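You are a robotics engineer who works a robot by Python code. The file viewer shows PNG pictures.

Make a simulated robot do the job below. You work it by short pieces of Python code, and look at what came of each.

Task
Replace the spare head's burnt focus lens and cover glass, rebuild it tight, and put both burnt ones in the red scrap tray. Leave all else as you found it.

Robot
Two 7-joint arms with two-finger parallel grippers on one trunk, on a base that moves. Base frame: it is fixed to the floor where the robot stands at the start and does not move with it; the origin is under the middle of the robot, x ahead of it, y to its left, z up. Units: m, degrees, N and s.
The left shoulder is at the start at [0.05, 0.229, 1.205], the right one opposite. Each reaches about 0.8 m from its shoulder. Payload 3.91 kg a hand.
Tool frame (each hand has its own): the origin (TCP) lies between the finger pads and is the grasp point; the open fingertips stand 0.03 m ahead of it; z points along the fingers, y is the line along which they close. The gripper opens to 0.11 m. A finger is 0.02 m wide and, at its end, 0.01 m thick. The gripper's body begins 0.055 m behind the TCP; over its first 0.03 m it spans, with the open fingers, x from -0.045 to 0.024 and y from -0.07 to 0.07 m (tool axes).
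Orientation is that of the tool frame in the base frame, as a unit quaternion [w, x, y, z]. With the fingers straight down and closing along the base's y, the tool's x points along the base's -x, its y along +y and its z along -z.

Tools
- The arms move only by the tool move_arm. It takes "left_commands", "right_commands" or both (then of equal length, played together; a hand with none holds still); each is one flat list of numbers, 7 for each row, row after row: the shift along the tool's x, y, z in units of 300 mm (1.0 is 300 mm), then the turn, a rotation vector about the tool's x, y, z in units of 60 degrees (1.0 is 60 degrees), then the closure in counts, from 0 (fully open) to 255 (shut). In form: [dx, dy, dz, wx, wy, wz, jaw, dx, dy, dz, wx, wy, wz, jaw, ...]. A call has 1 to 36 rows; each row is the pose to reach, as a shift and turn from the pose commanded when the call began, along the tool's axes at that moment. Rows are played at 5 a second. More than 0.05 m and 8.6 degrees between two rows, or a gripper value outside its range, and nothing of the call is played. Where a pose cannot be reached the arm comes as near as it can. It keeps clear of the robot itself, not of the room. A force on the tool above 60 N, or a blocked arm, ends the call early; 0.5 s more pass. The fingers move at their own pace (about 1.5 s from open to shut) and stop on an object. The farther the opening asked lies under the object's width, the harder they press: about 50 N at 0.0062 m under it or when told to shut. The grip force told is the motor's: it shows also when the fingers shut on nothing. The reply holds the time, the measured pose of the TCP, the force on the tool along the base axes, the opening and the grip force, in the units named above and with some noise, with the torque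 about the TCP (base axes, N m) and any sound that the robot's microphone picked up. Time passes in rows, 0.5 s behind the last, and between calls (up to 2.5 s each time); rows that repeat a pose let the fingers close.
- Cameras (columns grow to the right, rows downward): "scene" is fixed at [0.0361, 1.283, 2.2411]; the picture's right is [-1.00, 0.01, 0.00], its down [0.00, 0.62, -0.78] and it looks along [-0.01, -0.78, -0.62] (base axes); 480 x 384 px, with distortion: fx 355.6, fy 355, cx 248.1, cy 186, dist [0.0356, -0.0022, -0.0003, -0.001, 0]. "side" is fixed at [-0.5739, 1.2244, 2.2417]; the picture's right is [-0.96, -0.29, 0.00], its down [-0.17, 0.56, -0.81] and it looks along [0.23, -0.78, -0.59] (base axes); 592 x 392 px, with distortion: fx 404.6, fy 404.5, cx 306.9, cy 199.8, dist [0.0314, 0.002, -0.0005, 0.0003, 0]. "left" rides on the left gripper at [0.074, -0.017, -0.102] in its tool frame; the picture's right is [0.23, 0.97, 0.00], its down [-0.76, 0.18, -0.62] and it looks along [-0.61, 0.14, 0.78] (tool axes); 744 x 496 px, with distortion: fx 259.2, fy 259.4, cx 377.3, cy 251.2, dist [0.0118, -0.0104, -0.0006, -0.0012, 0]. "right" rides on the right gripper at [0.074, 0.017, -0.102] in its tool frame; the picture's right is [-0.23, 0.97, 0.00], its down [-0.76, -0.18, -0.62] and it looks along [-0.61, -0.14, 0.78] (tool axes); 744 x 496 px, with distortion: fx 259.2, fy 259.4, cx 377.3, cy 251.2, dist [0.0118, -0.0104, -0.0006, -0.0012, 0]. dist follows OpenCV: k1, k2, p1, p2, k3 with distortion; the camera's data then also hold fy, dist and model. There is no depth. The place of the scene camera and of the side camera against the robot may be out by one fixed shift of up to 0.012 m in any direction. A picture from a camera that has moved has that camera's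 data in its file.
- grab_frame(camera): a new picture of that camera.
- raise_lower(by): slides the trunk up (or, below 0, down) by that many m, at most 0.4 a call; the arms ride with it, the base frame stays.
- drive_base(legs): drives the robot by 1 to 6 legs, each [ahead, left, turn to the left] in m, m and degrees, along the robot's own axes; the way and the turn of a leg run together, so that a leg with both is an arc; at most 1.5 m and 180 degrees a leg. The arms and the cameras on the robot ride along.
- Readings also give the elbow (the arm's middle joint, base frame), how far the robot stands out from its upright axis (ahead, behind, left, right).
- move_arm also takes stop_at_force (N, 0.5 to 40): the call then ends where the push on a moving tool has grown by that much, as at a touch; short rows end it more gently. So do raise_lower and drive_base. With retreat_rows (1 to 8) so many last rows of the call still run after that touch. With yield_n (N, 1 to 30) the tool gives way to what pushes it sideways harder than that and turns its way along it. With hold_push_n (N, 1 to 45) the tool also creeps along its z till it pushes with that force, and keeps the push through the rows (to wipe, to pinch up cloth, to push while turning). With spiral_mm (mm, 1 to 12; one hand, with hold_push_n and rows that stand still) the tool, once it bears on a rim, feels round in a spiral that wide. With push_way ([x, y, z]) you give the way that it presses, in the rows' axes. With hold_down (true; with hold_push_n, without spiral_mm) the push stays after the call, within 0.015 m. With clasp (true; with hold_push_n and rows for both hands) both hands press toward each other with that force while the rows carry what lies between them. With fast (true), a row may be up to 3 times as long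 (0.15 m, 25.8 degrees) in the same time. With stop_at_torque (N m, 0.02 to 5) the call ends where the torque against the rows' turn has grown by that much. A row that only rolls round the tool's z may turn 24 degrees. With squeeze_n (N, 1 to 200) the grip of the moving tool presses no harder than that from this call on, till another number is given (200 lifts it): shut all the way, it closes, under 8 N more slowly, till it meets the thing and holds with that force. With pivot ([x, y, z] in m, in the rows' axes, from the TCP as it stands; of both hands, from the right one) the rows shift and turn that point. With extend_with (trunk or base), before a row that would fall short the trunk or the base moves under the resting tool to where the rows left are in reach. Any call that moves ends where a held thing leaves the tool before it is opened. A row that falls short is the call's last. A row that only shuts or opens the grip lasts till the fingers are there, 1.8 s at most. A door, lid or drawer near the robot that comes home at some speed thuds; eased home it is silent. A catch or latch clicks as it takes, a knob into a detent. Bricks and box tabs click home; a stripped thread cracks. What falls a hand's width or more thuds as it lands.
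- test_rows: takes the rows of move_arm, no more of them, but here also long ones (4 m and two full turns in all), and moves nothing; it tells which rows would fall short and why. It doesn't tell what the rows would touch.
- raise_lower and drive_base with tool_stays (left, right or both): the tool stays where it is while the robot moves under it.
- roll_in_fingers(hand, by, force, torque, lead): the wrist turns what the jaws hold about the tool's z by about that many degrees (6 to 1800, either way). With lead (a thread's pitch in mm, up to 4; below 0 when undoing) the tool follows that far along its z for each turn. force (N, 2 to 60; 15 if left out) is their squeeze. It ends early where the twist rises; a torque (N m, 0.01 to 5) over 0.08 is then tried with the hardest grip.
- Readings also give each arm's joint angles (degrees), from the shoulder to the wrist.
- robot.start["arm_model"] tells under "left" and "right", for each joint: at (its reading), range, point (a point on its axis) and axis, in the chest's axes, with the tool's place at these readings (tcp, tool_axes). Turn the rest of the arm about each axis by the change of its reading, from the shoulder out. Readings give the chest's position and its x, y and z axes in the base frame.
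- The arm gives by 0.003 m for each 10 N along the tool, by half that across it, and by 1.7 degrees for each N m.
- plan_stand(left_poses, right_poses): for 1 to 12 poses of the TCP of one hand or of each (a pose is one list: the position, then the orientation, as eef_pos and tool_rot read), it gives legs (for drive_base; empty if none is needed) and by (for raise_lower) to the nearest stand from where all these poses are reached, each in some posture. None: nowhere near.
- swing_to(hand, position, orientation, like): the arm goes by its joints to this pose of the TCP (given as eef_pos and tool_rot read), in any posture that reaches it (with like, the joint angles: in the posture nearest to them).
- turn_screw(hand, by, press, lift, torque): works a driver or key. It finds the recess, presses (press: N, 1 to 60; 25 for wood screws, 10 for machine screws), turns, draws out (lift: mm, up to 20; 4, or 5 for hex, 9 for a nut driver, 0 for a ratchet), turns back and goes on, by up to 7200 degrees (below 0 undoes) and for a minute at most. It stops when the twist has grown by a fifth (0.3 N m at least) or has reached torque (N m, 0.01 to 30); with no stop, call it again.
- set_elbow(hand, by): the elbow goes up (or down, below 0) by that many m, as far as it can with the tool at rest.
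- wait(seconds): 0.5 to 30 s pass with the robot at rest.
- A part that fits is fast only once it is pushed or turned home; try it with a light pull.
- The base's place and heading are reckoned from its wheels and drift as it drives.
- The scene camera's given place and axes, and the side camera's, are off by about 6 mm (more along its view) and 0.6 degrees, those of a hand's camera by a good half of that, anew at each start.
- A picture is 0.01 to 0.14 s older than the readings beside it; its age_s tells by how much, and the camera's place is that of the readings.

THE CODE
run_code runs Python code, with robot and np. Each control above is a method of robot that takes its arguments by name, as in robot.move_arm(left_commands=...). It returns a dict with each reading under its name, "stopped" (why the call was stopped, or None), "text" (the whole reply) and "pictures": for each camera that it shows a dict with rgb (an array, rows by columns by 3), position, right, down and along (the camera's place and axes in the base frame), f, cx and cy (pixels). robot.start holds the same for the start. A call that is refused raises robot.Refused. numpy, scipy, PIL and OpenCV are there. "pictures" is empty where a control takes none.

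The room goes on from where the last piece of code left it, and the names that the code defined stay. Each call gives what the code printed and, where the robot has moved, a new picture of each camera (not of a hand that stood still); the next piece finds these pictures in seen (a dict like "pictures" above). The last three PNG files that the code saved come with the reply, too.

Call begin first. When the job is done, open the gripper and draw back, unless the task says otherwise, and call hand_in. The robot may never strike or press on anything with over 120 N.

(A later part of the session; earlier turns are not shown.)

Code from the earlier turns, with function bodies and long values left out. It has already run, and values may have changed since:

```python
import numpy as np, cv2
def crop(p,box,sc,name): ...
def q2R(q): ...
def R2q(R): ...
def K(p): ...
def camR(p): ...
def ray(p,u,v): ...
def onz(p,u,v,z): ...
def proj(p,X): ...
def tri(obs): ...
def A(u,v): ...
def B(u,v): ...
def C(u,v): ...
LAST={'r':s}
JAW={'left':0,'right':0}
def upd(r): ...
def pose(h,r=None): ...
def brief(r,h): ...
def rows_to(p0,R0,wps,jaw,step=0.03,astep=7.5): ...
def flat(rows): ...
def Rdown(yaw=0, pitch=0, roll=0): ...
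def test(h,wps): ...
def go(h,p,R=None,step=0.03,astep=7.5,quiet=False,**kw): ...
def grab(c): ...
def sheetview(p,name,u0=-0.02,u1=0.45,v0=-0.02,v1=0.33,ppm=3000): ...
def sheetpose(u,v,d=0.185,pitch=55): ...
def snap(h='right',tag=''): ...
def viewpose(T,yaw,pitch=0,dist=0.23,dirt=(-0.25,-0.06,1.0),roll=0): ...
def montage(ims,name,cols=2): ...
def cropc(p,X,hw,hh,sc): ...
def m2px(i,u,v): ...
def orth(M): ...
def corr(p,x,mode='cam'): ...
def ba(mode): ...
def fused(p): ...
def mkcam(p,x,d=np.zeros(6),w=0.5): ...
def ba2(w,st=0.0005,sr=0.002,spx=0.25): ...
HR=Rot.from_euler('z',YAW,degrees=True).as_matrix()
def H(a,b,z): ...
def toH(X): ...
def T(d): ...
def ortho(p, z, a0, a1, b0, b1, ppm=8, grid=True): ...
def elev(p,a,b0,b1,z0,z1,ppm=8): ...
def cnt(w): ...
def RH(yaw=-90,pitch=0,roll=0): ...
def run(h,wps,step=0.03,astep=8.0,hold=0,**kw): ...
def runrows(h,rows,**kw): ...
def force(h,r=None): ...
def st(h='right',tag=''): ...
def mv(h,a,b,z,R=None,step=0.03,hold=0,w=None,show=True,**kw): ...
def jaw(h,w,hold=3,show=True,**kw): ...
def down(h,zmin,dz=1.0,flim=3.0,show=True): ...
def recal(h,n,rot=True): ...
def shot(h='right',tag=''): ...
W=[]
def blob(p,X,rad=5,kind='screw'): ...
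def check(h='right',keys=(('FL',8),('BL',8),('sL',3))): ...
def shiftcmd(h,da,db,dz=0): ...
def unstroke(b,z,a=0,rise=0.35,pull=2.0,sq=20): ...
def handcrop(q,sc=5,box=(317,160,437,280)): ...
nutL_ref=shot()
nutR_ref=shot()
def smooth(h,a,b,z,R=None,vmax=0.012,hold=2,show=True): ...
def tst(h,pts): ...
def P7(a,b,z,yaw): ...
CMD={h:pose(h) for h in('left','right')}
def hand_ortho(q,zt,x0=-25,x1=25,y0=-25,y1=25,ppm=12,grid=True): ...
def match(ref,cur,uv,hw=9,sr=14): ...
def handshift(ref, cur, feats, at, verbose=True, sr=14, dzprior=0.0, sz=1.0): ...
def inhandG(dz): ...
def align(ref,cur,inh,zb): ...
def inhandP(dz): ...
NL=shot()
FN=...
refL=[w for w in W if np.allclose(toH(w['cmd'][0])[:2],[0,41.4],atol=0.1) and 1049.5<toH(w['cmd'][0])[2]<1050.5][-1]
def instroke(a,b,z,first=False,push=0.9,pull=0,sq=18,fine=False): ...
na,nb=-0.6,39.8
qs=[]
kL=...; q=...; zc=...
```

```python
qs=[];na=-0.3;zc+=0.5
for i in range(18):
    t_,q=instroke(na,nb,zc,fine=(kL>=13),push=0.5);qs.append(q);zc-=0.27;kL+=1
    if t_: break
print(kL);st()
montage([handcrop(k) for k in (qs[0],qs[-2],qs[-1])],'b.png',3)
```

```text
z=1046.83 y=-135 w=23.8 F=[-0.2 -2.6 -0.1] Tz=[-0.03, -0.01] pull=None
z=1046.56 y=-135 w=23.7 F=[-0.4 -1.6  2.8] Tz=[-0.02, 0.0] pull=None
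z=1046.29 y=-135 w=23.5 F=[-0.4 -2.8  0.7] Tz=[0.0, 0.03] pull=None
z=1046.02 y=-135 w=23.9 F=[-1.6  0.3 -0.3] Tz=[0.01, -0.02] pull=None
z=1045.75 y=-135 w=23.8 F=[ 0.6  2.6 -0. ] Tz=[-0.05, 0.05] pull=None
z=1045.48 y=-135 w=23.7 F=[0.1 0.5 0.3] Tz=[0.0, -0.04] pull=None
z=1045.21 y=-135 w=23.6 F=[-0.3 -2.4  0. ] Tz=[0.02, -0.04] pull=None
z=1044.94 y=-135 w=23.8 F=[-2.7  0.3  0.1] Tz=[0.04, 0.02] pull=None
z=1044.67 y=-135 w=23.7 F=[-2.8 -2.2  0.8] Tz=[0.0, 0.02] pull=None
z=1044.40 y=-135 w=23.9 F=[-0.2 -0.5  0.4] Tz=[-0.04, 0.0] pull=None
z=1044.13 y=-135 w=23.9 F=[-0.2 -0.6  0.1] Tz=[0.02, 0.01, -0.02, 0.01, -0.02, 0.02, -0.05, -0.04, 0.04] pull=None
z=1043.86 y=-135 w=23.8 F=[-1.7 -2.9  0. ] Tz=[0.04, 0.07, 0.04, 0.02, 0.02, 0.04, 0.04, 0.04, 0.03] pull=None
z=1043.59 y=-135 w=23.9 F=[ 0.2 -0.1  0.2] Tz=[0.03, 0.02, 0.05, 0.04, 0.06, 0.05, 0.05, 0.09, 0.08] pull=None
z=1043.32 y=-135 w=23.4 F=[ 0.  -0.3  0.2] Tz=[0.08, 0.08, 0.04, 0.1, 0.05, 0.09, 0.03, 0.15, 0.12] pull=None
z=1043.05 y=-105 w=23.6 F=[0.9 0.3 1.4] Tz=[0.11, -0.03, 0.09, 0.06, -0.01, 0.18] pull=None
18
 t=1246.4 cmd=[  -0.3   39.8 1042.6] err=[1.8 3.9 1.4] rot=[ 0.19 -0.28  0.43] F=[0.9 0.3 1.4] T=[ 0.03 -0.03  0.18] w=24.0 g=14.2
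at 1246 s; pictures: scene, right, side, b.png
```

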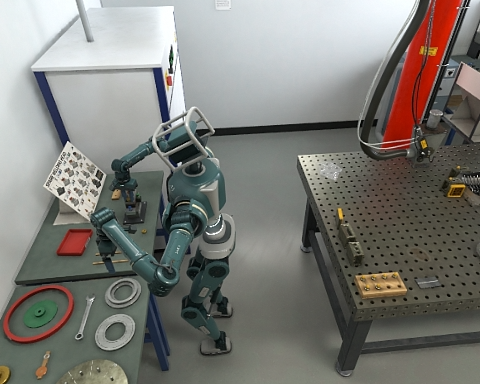

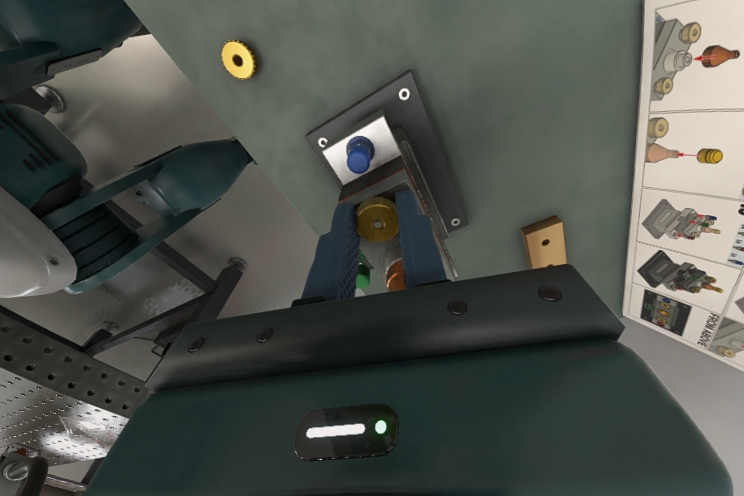

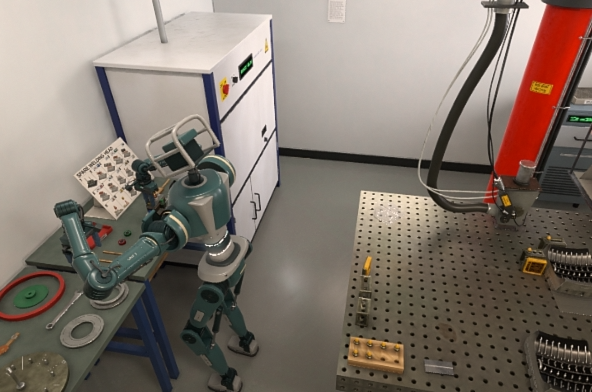

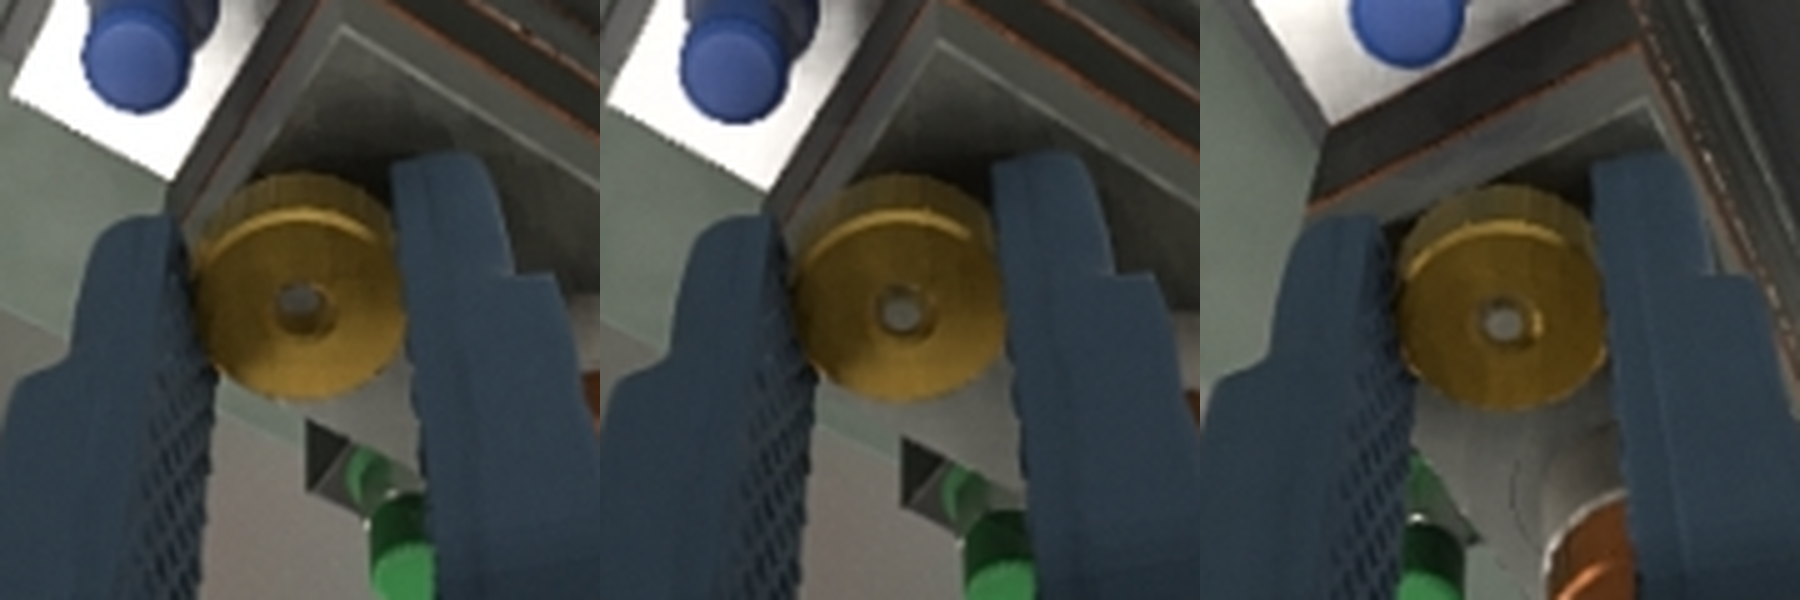

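```python
jaw('right',33)
mv('right',na,nb,1090,step=0.012)
mv('right',-65,152,1090,RH(-90),w=36)
mv('right',-65,152,990)
mv('right',-65,152,935,step=0.012,hold=2); q=shot(); ortho(q,891.5,-90,-40,125,180,10).save('a.png')
```

```text
jaw t=1247.6 cmd=[  -0.3   39.8 1042.6] err=[2.  3.9 1.2] rot=[0.38 0.26 0.36] F=[-0.1 -0.   0.5] T=[ 0.    0.02 -0.02] w=32.7 g=0.0
 t=1248.8 cmd=[  -0.3   39.8 1090. ] err=[3.1 4.4 1.2] rot=[0.44 0.16 0.27] F=[-0.5  0.3 -0.6] T=[0.02 0.03 0.01] w=32.7 g=0.1
 t=1250.3 cmd=[ -65.  152. 1090.] err=[3.4 2.4 2.8] rot=[0.26 0.23 0.03] F=[ 0.4 -0.4 -0.4] T=[-0.02  0.01  0.01] w=35.5 g=0.0
 t=1251.5 cmd=[-65. 152. 990.] err=[4.1 1.2 1.2] rot=[0.25 0.07 0.03] F=[-0.4 -0.3  0.2] T=[-0.01 -0.01  0.  ] w=35.5 g=0.1
 t=1253.0 cmd=[-65. 152. 935.] err=[1.2 4.1 2.5] rot=[0.25 0.07 0.03] F=[0.  0.  0.1] T=[-0.01  0.01  0.03] w=35.5 g=0.1
at 1253 s; pictures: scene, right, side, a.png
```

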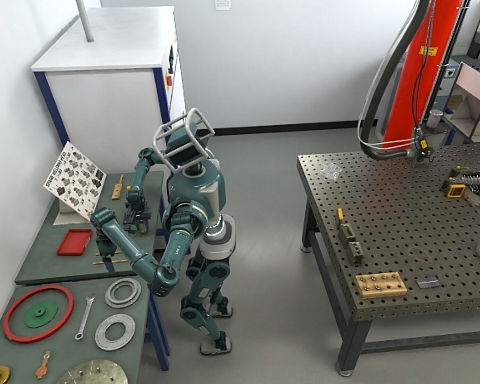

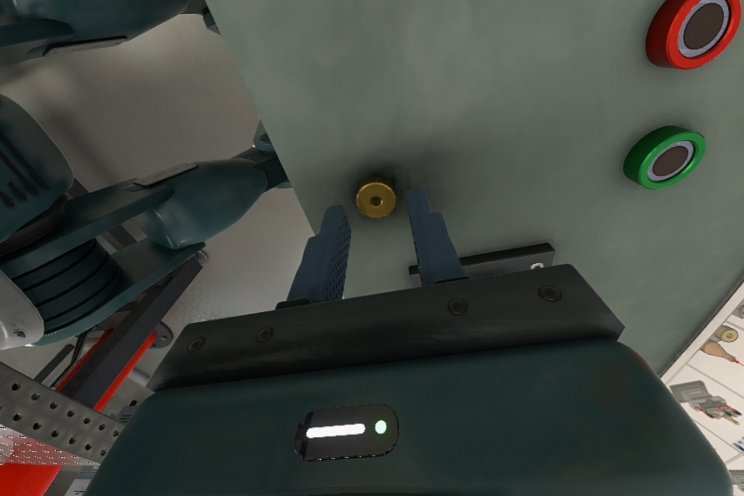

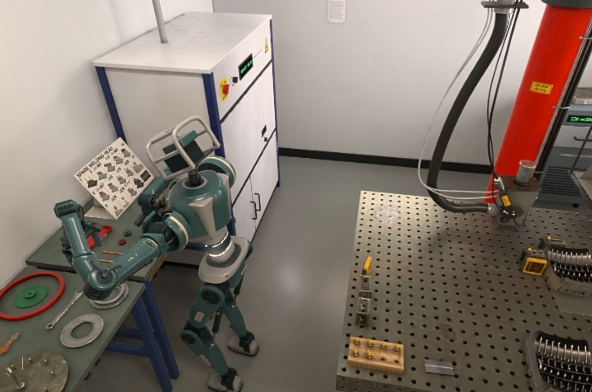

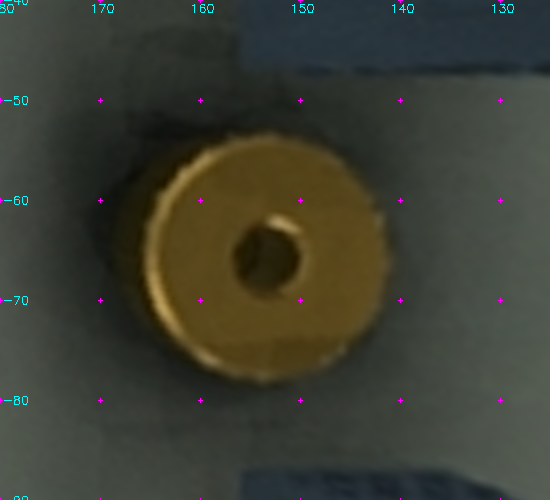

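```python
mv('right',-65.7,153.3,918,step=0.005,hold=2)
mv('right',-65.7,153.3,910.5,step=0.003,hold=3)
jaw('right',0,hold=6,squeeze_n=22)
mv('right',-65.7,153.3,935,step=0.006,hold=2); NR2=shot()
montage([hand_ortho(k,19,-18,18,-18,18,16) for k in (nutR_ref,NR2)],'a.png',2)
mv('right',-65,153,1130,step=0.025)
mv('right',-0.3,-43,1130,RH(-45),step=0.02)
smooth('right',-0.3,-43,1068,vmax=0.01)
FM=[(-35.5,0,1016,18),(0,0,1067,30),(0,41.4,1026,16),(-41.3,-70.8,895.2,7),(-47,11.5,993.5,8),(23.1,50.3,1009,9),(-22.6,-50.3,1009,7)]
q=shot();handshift(nutR_ref,q,FM,[(0,-41.4,1026)])
montage([handcrop(k,4,(290,70,490,280)) for k in (nutR_ref,q)],'b.png',2)
```

```text
t=1254.3 cmd=[-65.7 153.3 918. ] err=[2.4 3.  2.2] rot=[0.25 0.07 0.03] F=[-0.3 -0.3 -0.1] T=[0.01 0.01 0.02] w=35.5 g=0.1
 t=1255.6 cmd=[-65.7 153.3 910.5] err=[1.7 3.3 1.8] rot=[0.25 0.07 0.03] F=[0.2 0.4 0.1] T=[0.   0.   0.04] w=35.5 g=0.0
jaw t=1258.0 cmd=[-65.7 153.3 910.5] err=[1.6 3.4 1.9] rot=[0.25 0.07 0.03] F=[ 0.1 -0.3 -0. ] T=[-0.01 -0.01  0.01] w=23.4 g=19.0
 t=1259.5 cmd=[-65.7 153.3 935. ] err=[3.7 3.8 1.4] rot=[0.25 0.07 0.03] F=[-0.   0.1 -0.6] T=[ 0.02 -0.   -0.02] w=23.4 g=18.8
 t=1261.6 cmd=[ -65.  153. 1130.] err=[2.5 2.9 3. ] rot=[0.25 0.07 0.19] F=[-0.5 -0.2 -1.4] T=[ 0.01 -0.01  0.  ] w=23.4 g=19.3
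 t=1264.2 cmd=[  -0.3  -43.  1130. ] err=[0.3 3.5 1.2] rot=[ 0.05 -0.15  0.08] F=[ 0.1  0.7 -0.8] T=[ 0.02 -0.01  0.01] w=23.4 g=19.3
 t=1266.6 cmd=[  -0.3  -43.  1068. ] err=[1.6 3.3 1.1] rot=[ 0.05 -0.15  0.08] F=[ 0.1 -0.1  0. ] T=[0.03 0.03 0.04] w=23.4 g=18.9
  n 5 res 0.23 rot [ 0.55  0.1  -0.07] shift [[0.42, 0.06, 1.12]]
at 1267 s; pictures: scene, right, side, a.png, b.png
```

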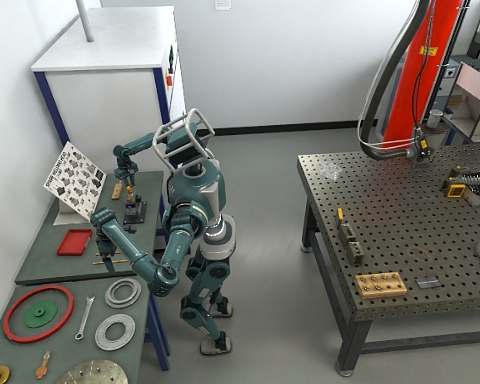

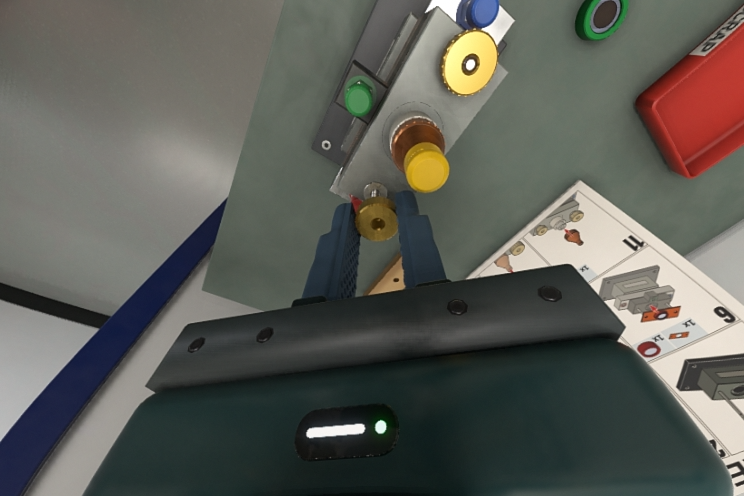

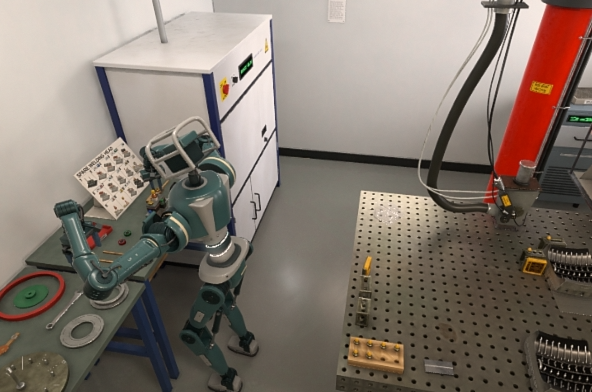

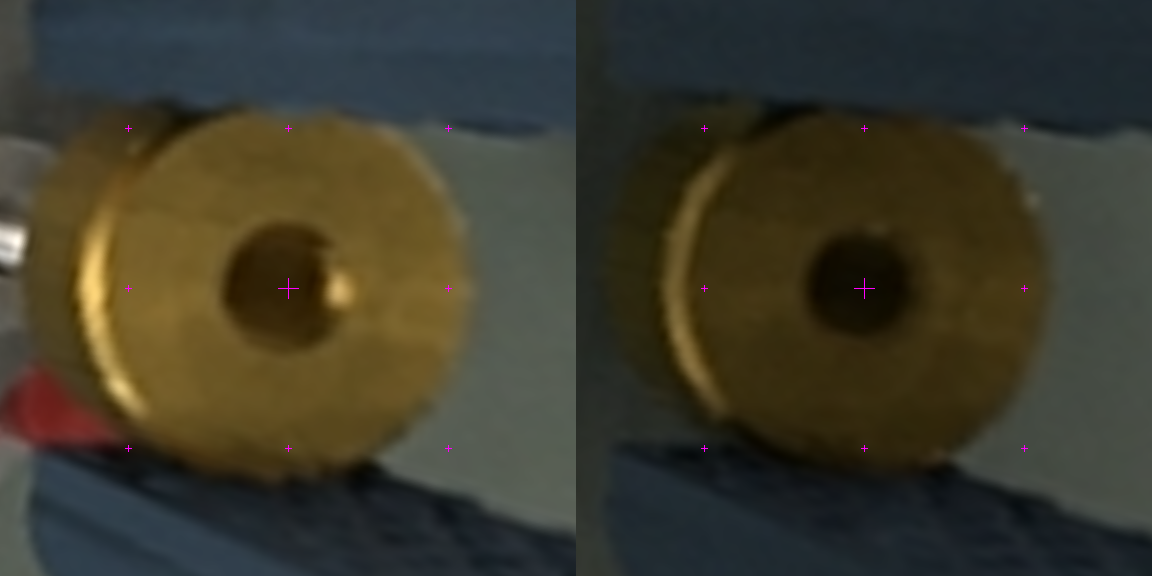

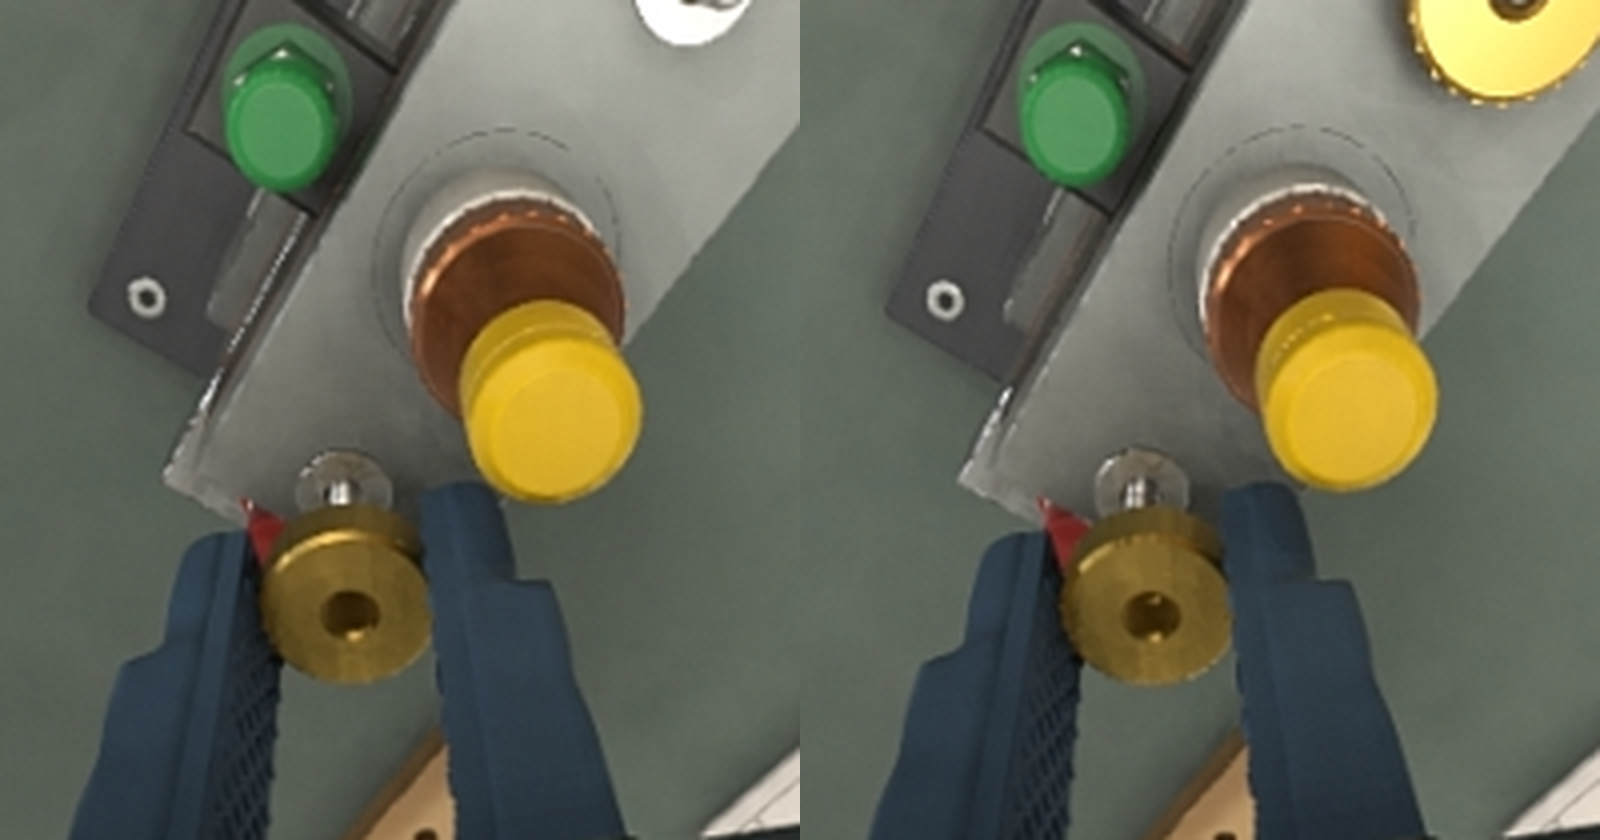

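```python
import inspect
st()
```

```text
 t=1266.6 cmd=[  -0.3  -43.  1068. ] err=[1.6 3.3 1.1] rot=[ 0.05 -0.15  0.08] F=[ 0.1 -0.1  0. ] T=[0.03 0.03 0.04] w=23.4 g=18.9
at 1267 s; pictures: none, as the robot has not moved
```

```python
mv('right',-0.8,-42.9,1060,step=0.003,hold=3)
c=down('right',1045,dz=1,flim=2.5)
print(c)
q=shot(); 
from PIL import Image
Image.fromarray(q['rgb']).resize((1488,992),Image.LANCZOS).save('a.png')
```

```text
t=1267.9 cmd=[  -0.8  -42.9 1060. ] err=[1.7 3.3 0.8] rot=[ 0.05 -0.15  0.08] F=[-0.1  0.  -0.2] T=[-0.02  0.01  0.02] w=23.4 g=19.3
 t=1268.8 cmd=[  -0.8  -42.9 1059. ] err=[1.2 3.8 1. ] rot=[ 0.05 -0.15  0.08] F=[ 0.1  0.2 -0.2] T=[-0.01  0.01  0.  ] w=23.4 g=19.2
 t=1269.7 cmd=[  -0.8  -42.9 1058. ] err=[2.6 2.6 2.1] rot=[ 0.21 -0.1  -0.03] F=[-0.2  0.  -0.3] T=[-0.   -0.02  0.  ] w=23.4 g=19.3
 t=1270.6 cmd=[  -0.8  -42.9 1057. ] err=[2.8 2.4 1.4] rot=[ 0.05 -0.15  0.08] F=[ 0.2  0.  -0.4] T=[-0.02  0.   -0.03] w=23.4 g=19.2
 t=1271.5 cmd=[  -0.8  -42.9 1056. ] err=[3.  3.  1.3] rot=[ 0.05 -0.15  0.08] F=[-0.2 -0.6 -0.1] T=[-0.03 -0.01 -0.01] w=23.4 g=19.0
 t=1272.4 cmd=[  -0.8  -42.9 1055. ] err=[2.8 3.4 0.4] rot=[ 0.05 -0.15  0.08] F=[-0.  -0.3 -0.2] T=[-0.03 -0.03  0.04] w=23.4 g=19.9
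 t=1273.3 cmd=[  -0.8  -42.9 1054. ] err=[3.3 3.1 1.4] rot=[-0.05 -0.1   0.08] F=[-1.9 -0.5 -0.3] T=[-0.    0.06  0.01] w=23.4 g=18.8
 t=1274.2 cmd=[  -0.8  -42.9 1053. ] err=[3.5 3.3 0.8] rot=[ 0.05 -0.15  0.08] F=[-0.3  0.1  0. ] T=[0.01 0.03 0.  ] w=23.4 g=19.3
 t=1275.1 cmd=[  -0.8  -42.9 1052. ] err=[2.3 2.8 2. ] rot=[ 0.05 -0.15  0.08] F=[ 0.3 -0.2 -0.1] T=[-0.02  0.   -0.02] w=23.4 g=19.0
 t=1276.0 cmd=[  -0.8  -42.9 1051. ] err=[2.  3.4 0.9] rot=[ 0.05 -0.15  0.08] F=[ 0.2  0.1 -0.4] T=[ 0.03  0.03 -0.01] w=23.4 g=19.3
 t=1276.9 cmd=[  -0.8  -42.9 1050. ] err=[2.6 1.9 0.2] rot=[ 0.05 -0.15  0.08] F=[-0.4 -0.3 -0.4] T=[ 0.    0.01 -0.03] w=23.4 g=18.9
 t=1277.8 cmd=[  -0.8  -42.9 1049. ] err=[1.4 3.1 1.5] rot=[-0.05 -0.1   0.08] F=[-0.7 -0.1 -0.5] T=[-0.04  0.03 -0.01] w=23.4 g=19.0
 t=1278.7 cmd=[  -0.8  -42.9 1048. ] err=[1.5 3.2 2.5] rot=[-0.    0.   -0.03] F=[-2.9 -2.4 -0. ] T=[-0.    0.05  0.01] w=23.4 g=18.9
 t=1279.6 cmd=[  -0.8  -42.9 1047. ] err=[1.5 3.2 3.5] rot=[-0.    0.   -0.03] F=[-3.6 -2.6  2. ] T=[-0.07  0.08 -0.02] w=23.4 g=19.2
 t=1280.5 cmd=[  -0.8  -42.9 1046. ] err=[1.4 3.2 4.5] rot=[-0.    0.   -0.03] F=[-3.6 -2.8  4.5] T=[-0.07  0.1  -0.01] w=23.4 g=19.2
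True
at 1281 s; pictures: scene, right, side, a.png
```

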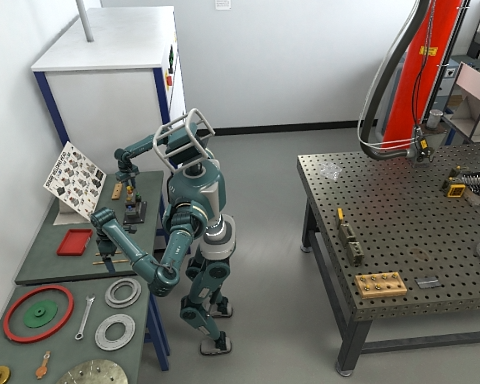

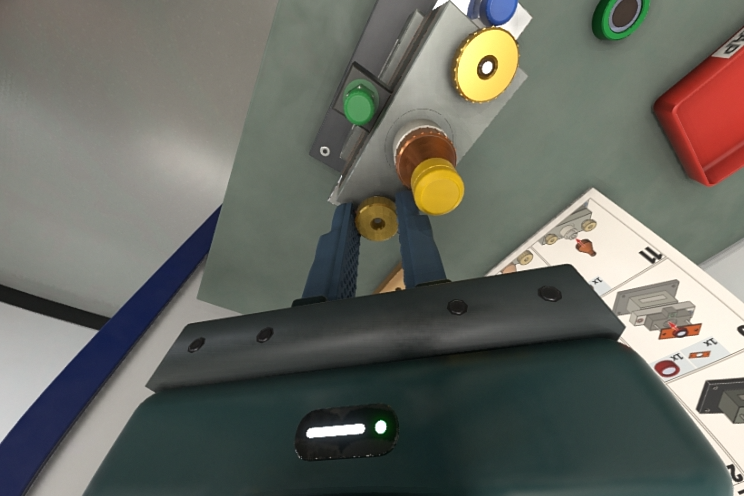

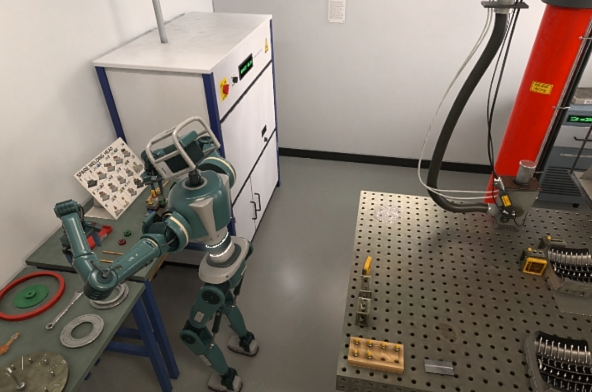

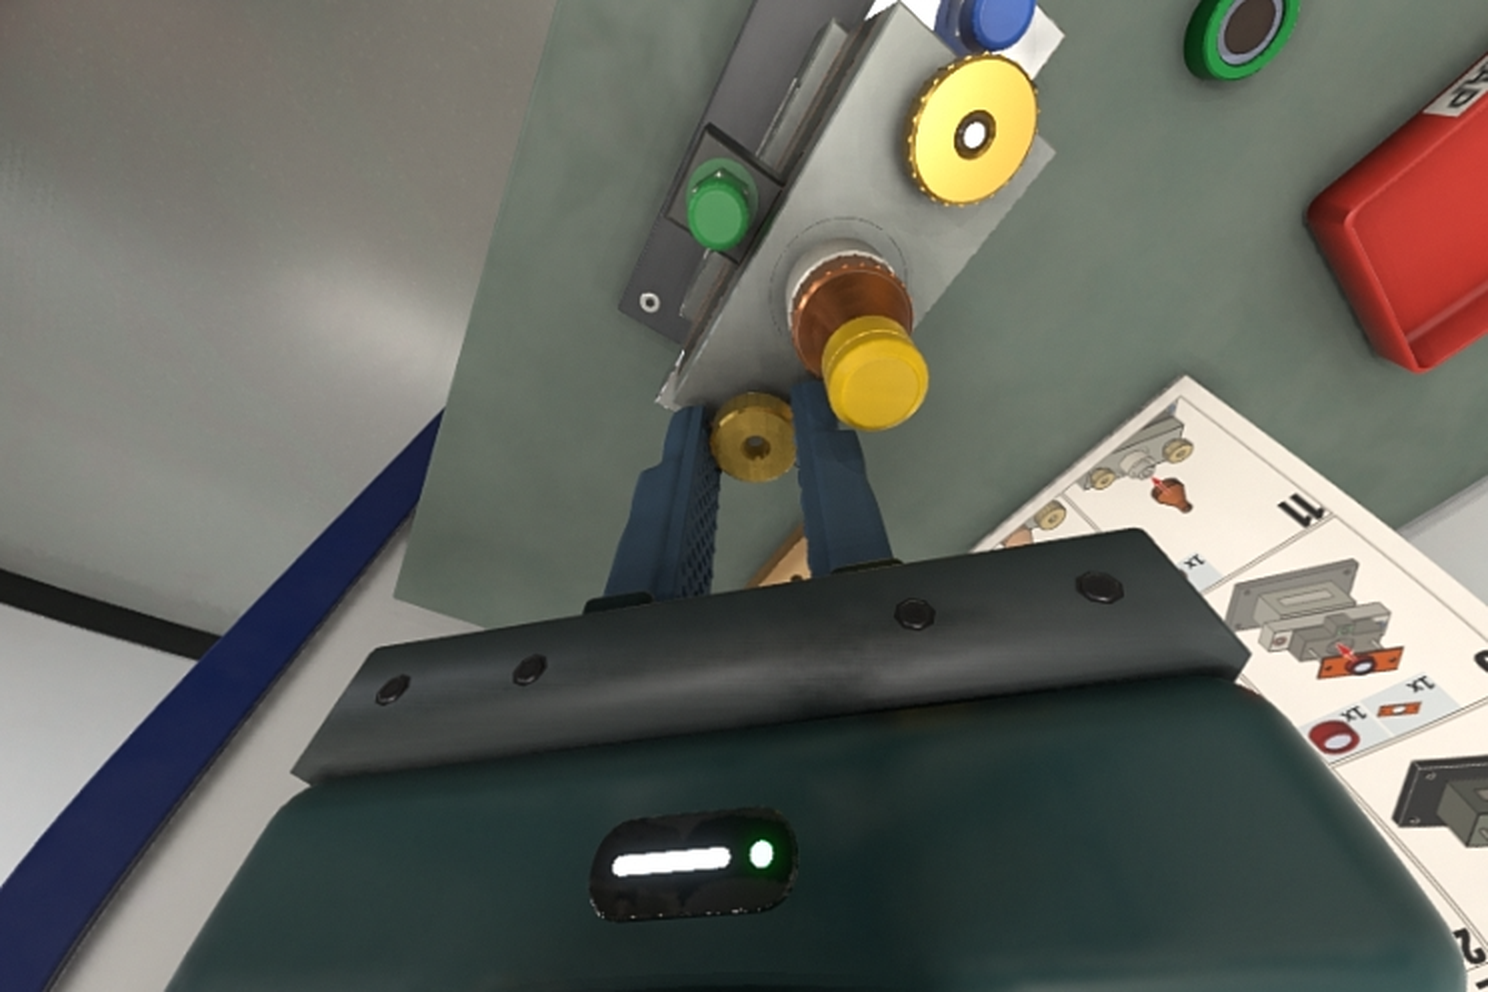

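```python
mv('right',-1.3,-43.3,1046.5,hold=3)
A,B=-1.2,-43.2
zc=1047.2
s,q=instroke(A,B,zc,first=True); Q=[q]
for i in range(2):
    zc-=0.27
    s,q=instroke(A,B,zc,pull=3.0); Q.append(q)
st()
```

```text
t=1281.4 cmd=[  -1.3  -43.3 1046.5] err=[1.9 3.5 4. ] rot=[ 0.1  -0.05 -0.03] F=[-0.7 -0.7  3.8] T=[-0.02  0.13  0.  ] w=23.4 g=19.1
z=1047.20 y=-135 w=23.4 F=[ 4.4 -0.6  1.1] Tz=[0.05, 0.05] pull=None
z=1046.93 y=-135 w=23.7 F=[ 4.9 -0.6 -0.3] Tz=[0.03, 0.06] pull=-8.09
z=1046.66 y=-135 w=23.9 F=[ 5.  -0.4 -0.2] Tz=[-0.03, 0.01] pull=-6.26
 t=1305.3 cmd=[  -1.2  -43.2 1046.4] err=[4.5 3.6 1.1] rot=[ 0.4  -0.1  -0.05] F=[4.6 0.5 0. ] T=[ 0.   -0.06  0.05] w=23.9 g=14.5
at 1305 s; pictures: scene, right, side
```

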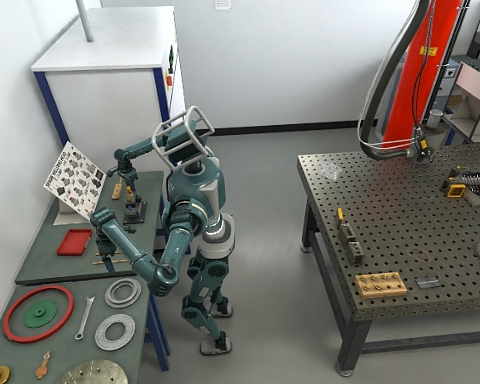

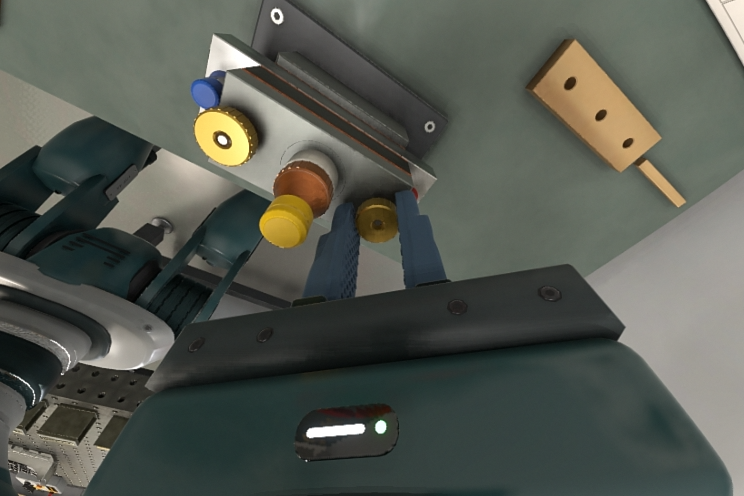

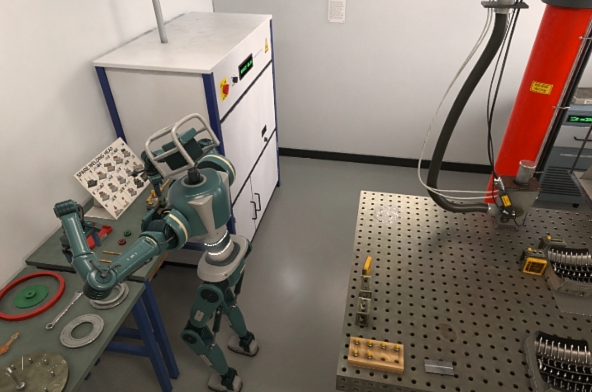

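```python
A,B=-0.8,-43.2
for i in range(10):
    zc-=0.27
    s,q=instroke(A,B,zc); Q.append(q)
    if s: break
print(len(Q)); st()
```

```text
z=1046.39 y=-135 w=23.7 F=[ 4.7 -0.2 -0.1] Tz=[0.01, 0.04] pull=None
z=1046.12 y=-135 w=23.6 F=[ 3.3 -0.7  0.4] Tz=[0.01, 0.02] pull=None
z=1045.85 y=-135 w=23.9 F=[2.4 0.2 0.4] Tz=[-0.03, 0.04] pull=None
z=1045.58 y=-135 w=23.5 F=[2.5 0.3 1.9] Tz=[0.0, 0.07] pull=None
z=1045.31 y=-135 w=23.4 F=[ 4.8 -0.4  2.1] Tz=[-0.04, 0.0] pull=None
z=1045.04 y=-135 w=23.8 F=[ 3.2 -0.6  2. ] Tz=[-0.04, 0.04] pull=None
z=1044.77 y=-135 w=23.7 F=[ 3.6 -3.5  1.9] Tz=[0.03, 0.05] pull=None
z=1044.50 y=-135 w=23.5 F=[ 3.6 -2.5  1. ] Tz=[0.04, 0.0] pull=None
z=1044.23 y=-135 w=23.8 F=[ 2.6 -3.   2.1] Tz=[-0.02, 0.05] pull=None
z=1043.96 y=-135 w=23.5 F=[ 3.3  0.1 -0.2] Tz=[0.04, 0.0] pull=None
13
 t=1391.2 cmd=[  -0.8  -43.2 1043.1] err=[4.5 3.4 0.3] rot=[ 0.4  -0.1   0.05] F=[ 3.3  0.1 -0.2] T=[ 0.04 -0.02  0.  ] w=23.5 g=14.2
at 1391 s; pictures: scene, side
```

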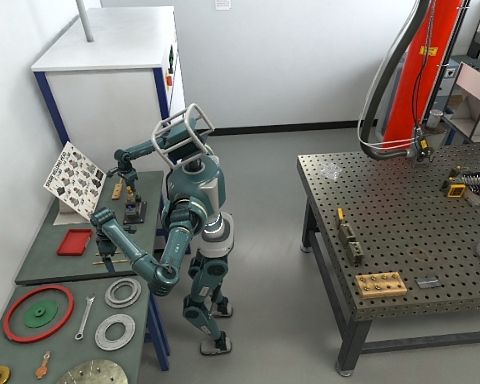

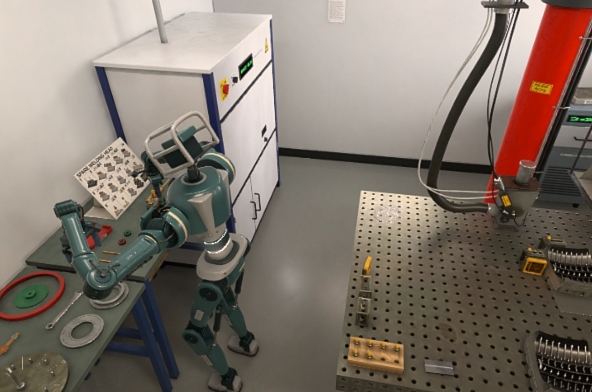

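```python
for i in range(5):
    zc=max(zc-0.27,1043)
    s,q=instroke(A,B,zc,fine=True); Q.append(q)
    if s: break
print(len(Q)); st()
ims=[Image.fromarray(q['rgb'][170:270,320:440]).resize((360,300),Image.LANCZOS) for q in Q[::2]+[Q[-1]]]
montage(ims,'m.png',5)
```

```text
z=1043.69 y=-135 w=23.7 F=[ 3.1 -0.5 -0.1] Tz=[0.0, 0.02, 0.06, 0.03, 0.04, -0.06, 0.05, 0.08, 0.04] pull=None
z=1043.42 y=-135 w=24.0 F=[3.  0.8 0.6] Tz=[0.01, 0.02, 0.05, 0.03, 0.02, 0.03, 0.04, 0.05, 0.02] pull=None
z=1043.15 y=-135 w=23.5 F=[ 5.2 -0.7 -0.3] Tz=[0.08, 0.09, 0.08, 0.06, 0.09, 0.1, 0.06, 0.09, 0.08] pull=None
z=1043.00 y=-135 w=23.7 F=[ 3.1 -2.2  0.1] Tz=[0.12, 0.07, 0.11, 0.08, 0.03, 0.08, 0.11, 0.12, 0.1] pull=None
z=1043.00 y=-135 w=24.4 F=[ 2.3 -0.6  0.1] Tz=[0.0, 0.12, 0.08, 0.1, 0.15, 0.05, 0.01, 0.14, 0.07] pull=None
18
 t=1457.2 cmd=[  -0.8  -43.2 1042.1] err=[2.3 2.6 1.8] rot=[ 0.33 -0.25  0.21] F=[ 2.3 -0.6  0.1] T=[-0.03 -0.06  0.07] w=24.0 g=16.7
at 1457 s; pictures: scene, side, m.png
```

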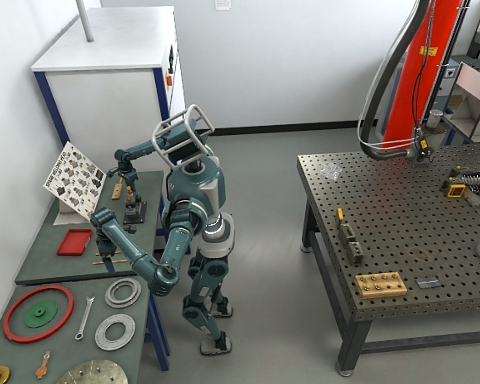

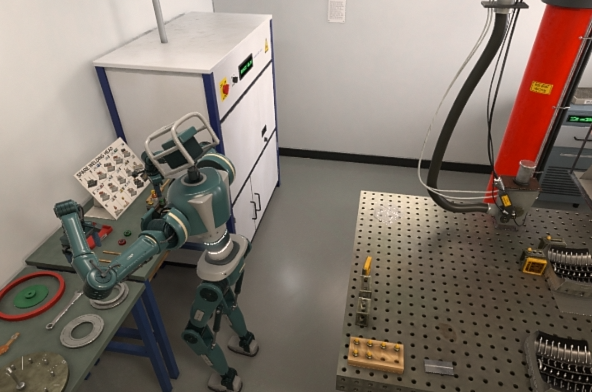

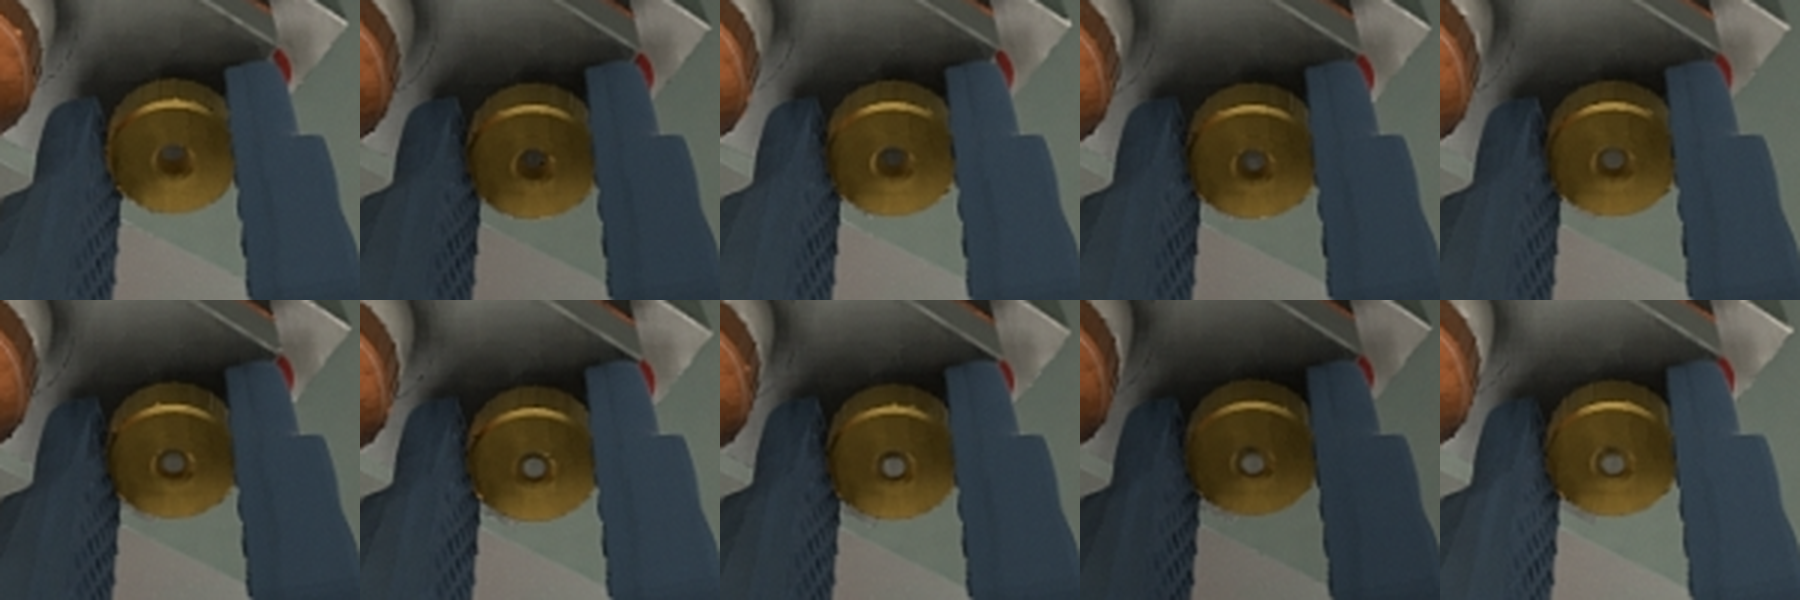

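```python
print([k for k in LAST['r'] if k.startswith('right')])
def tz(n=3):
    v=[LAST['r']['right_ft_torque'][2]]
    for i in range(n-1):
        r=runrows('right',[[0,0,0,0,0,0,JAW['right']]]); v.append(r['right_ft_torque'][2])
    return float(np.mean(v))
def tighten(a,b,z,sq=45,lim=0.3,step=5,y0=-45,y1=-135):
    h='right'
    jaw(h,31,hold=1,show=False)
    rows=rows_to(*CMD[h],[(H(a,b,z),RH(y0))],JAW[h],astep=8.3); runrows(h,rows+[rows[-1]])
    jaw(h,0,hold=4,show=True,squeeze_n=sq)
    out=[];qs=[shot()]
    for y in np.arange(y0-step,y1-0.1,-step):
        r=mv(h,a,b,z-0.3,RH(y),hold=2,show=False); t=tz()
        out.append((int(y),round(t,2),round(LAST['r']['right_gripper_width']*1000,1)))
        s=[l for l in r['text'].split('\n') if 'ound' in l or 'crack' in l]
        if s: print(s)
        qs.append(shot())
        if t>lim: break
    print(out); st()
    return t>lim,qs
s,qs=tighten(A,B,1043)
print(s)
```

```text
['right_eef_pos', 'right_tool_rot', 'right_ft_force', 'right_mean force', 'right_ft_torque', 'right_gripper_width', 'right_finger_force', 'right_joint angles', 'right_elbow', "right joints allow a turn about the tool's z of"]
jaw t=1463.1 cmd=[  -0.8  -43.2 1043. ] err=[3.1 2.3 2.2] rot=[0.1  0.21 0.44] F=[-0.7 -0.7  0.2] T=[-0.01  0.04 -0.02] w=23.5 g=49.9
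[(-50, 0.08, 23.2), (-55, 0.16, 22.9), (-60, 0.42, 23.0)]
 t=1467.0 cmd=[  -0.8  -43.2 1042.7] err=[1.1 2.6 2.6] rot=[0.31 0.48 0.74] F=[-2.6 -0.5  0.4] T=[ 0.04 -0.01  0.4 ] w=23.0 g=50.1
True
at 1467 s; pictures: scene, right, side
```

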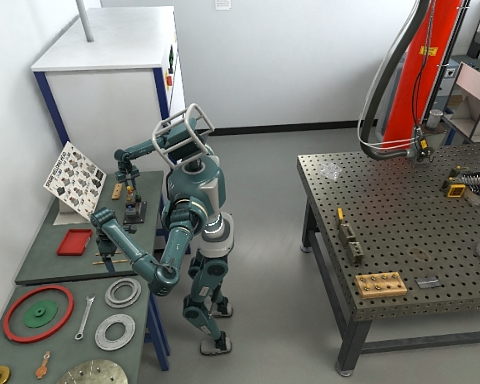

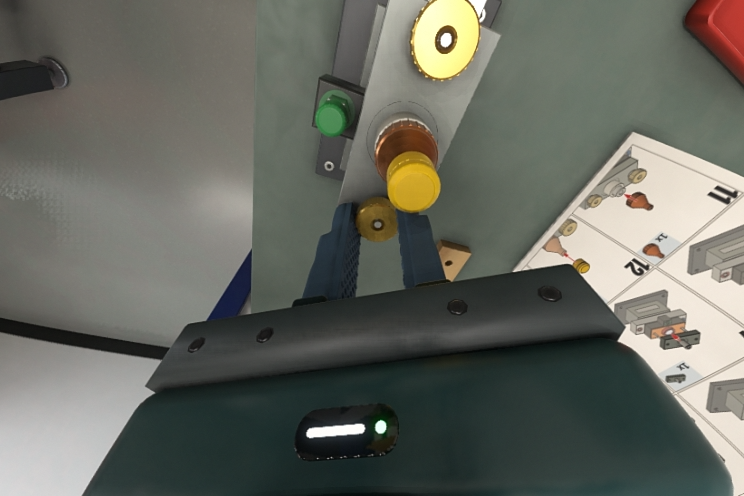

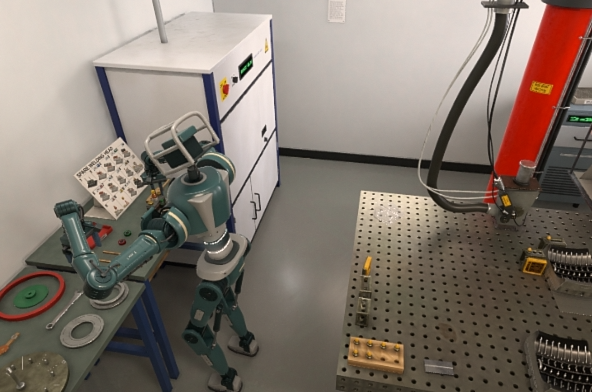

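```python
jaw('right',32,hold=3)
smooth('right',A,B,1128,RH(-60),vmax=0.015)
smooth('right',-0.3,39.8,1128,RH(-60),vmax=0.02)
smooth('right',-0.3,39.8,1075,RH(-60),vmax=0.015)
q=shot(); Image.fromarray(q['rgb']).resize((1488,992),Image.LANCZOS).save('a.png')
```

```text
jaw t=1468.2 cmd=[  -0.8  -43.2 1042.7] err=[3.  3.1 1.4] rot=[0.15 0.45 0.28] F=[-0.6  0.3 -0.1] T=[-0.01  0.02 -0.02] w=32.3 g=0.1
 t=1470.5 cmd=[  -0.8  -43.2 1128. ] err=[1.9 2.  3. ] rot=[0.19 0.29 0.12] F=[-0.1  0.2 -0. ] T=[0.   0.04 0.02] w=32.3 g=0.1
 t=1472.4 cmd=[  -0.3   39.8 1128. ] err=[2.2 1.  3.4] rot=[0.19 0.29 0.12] F=[-0.2 -0.   0.2] T=[ 0.01 -0.02  0.01] w=32.3 g=0.1
 t=1474.1 cmd=[  -0.3   39.8 1075. ] err=[3.1 3.1 2.8] rot=[0.09 0.35 0.28] F=[-0.2 -0.2 -0.1] T=[ 0.02  0.02 -0.01] w=32.3 g=0.1
at 1474 s; pictures: scene, right, side, a.png
```

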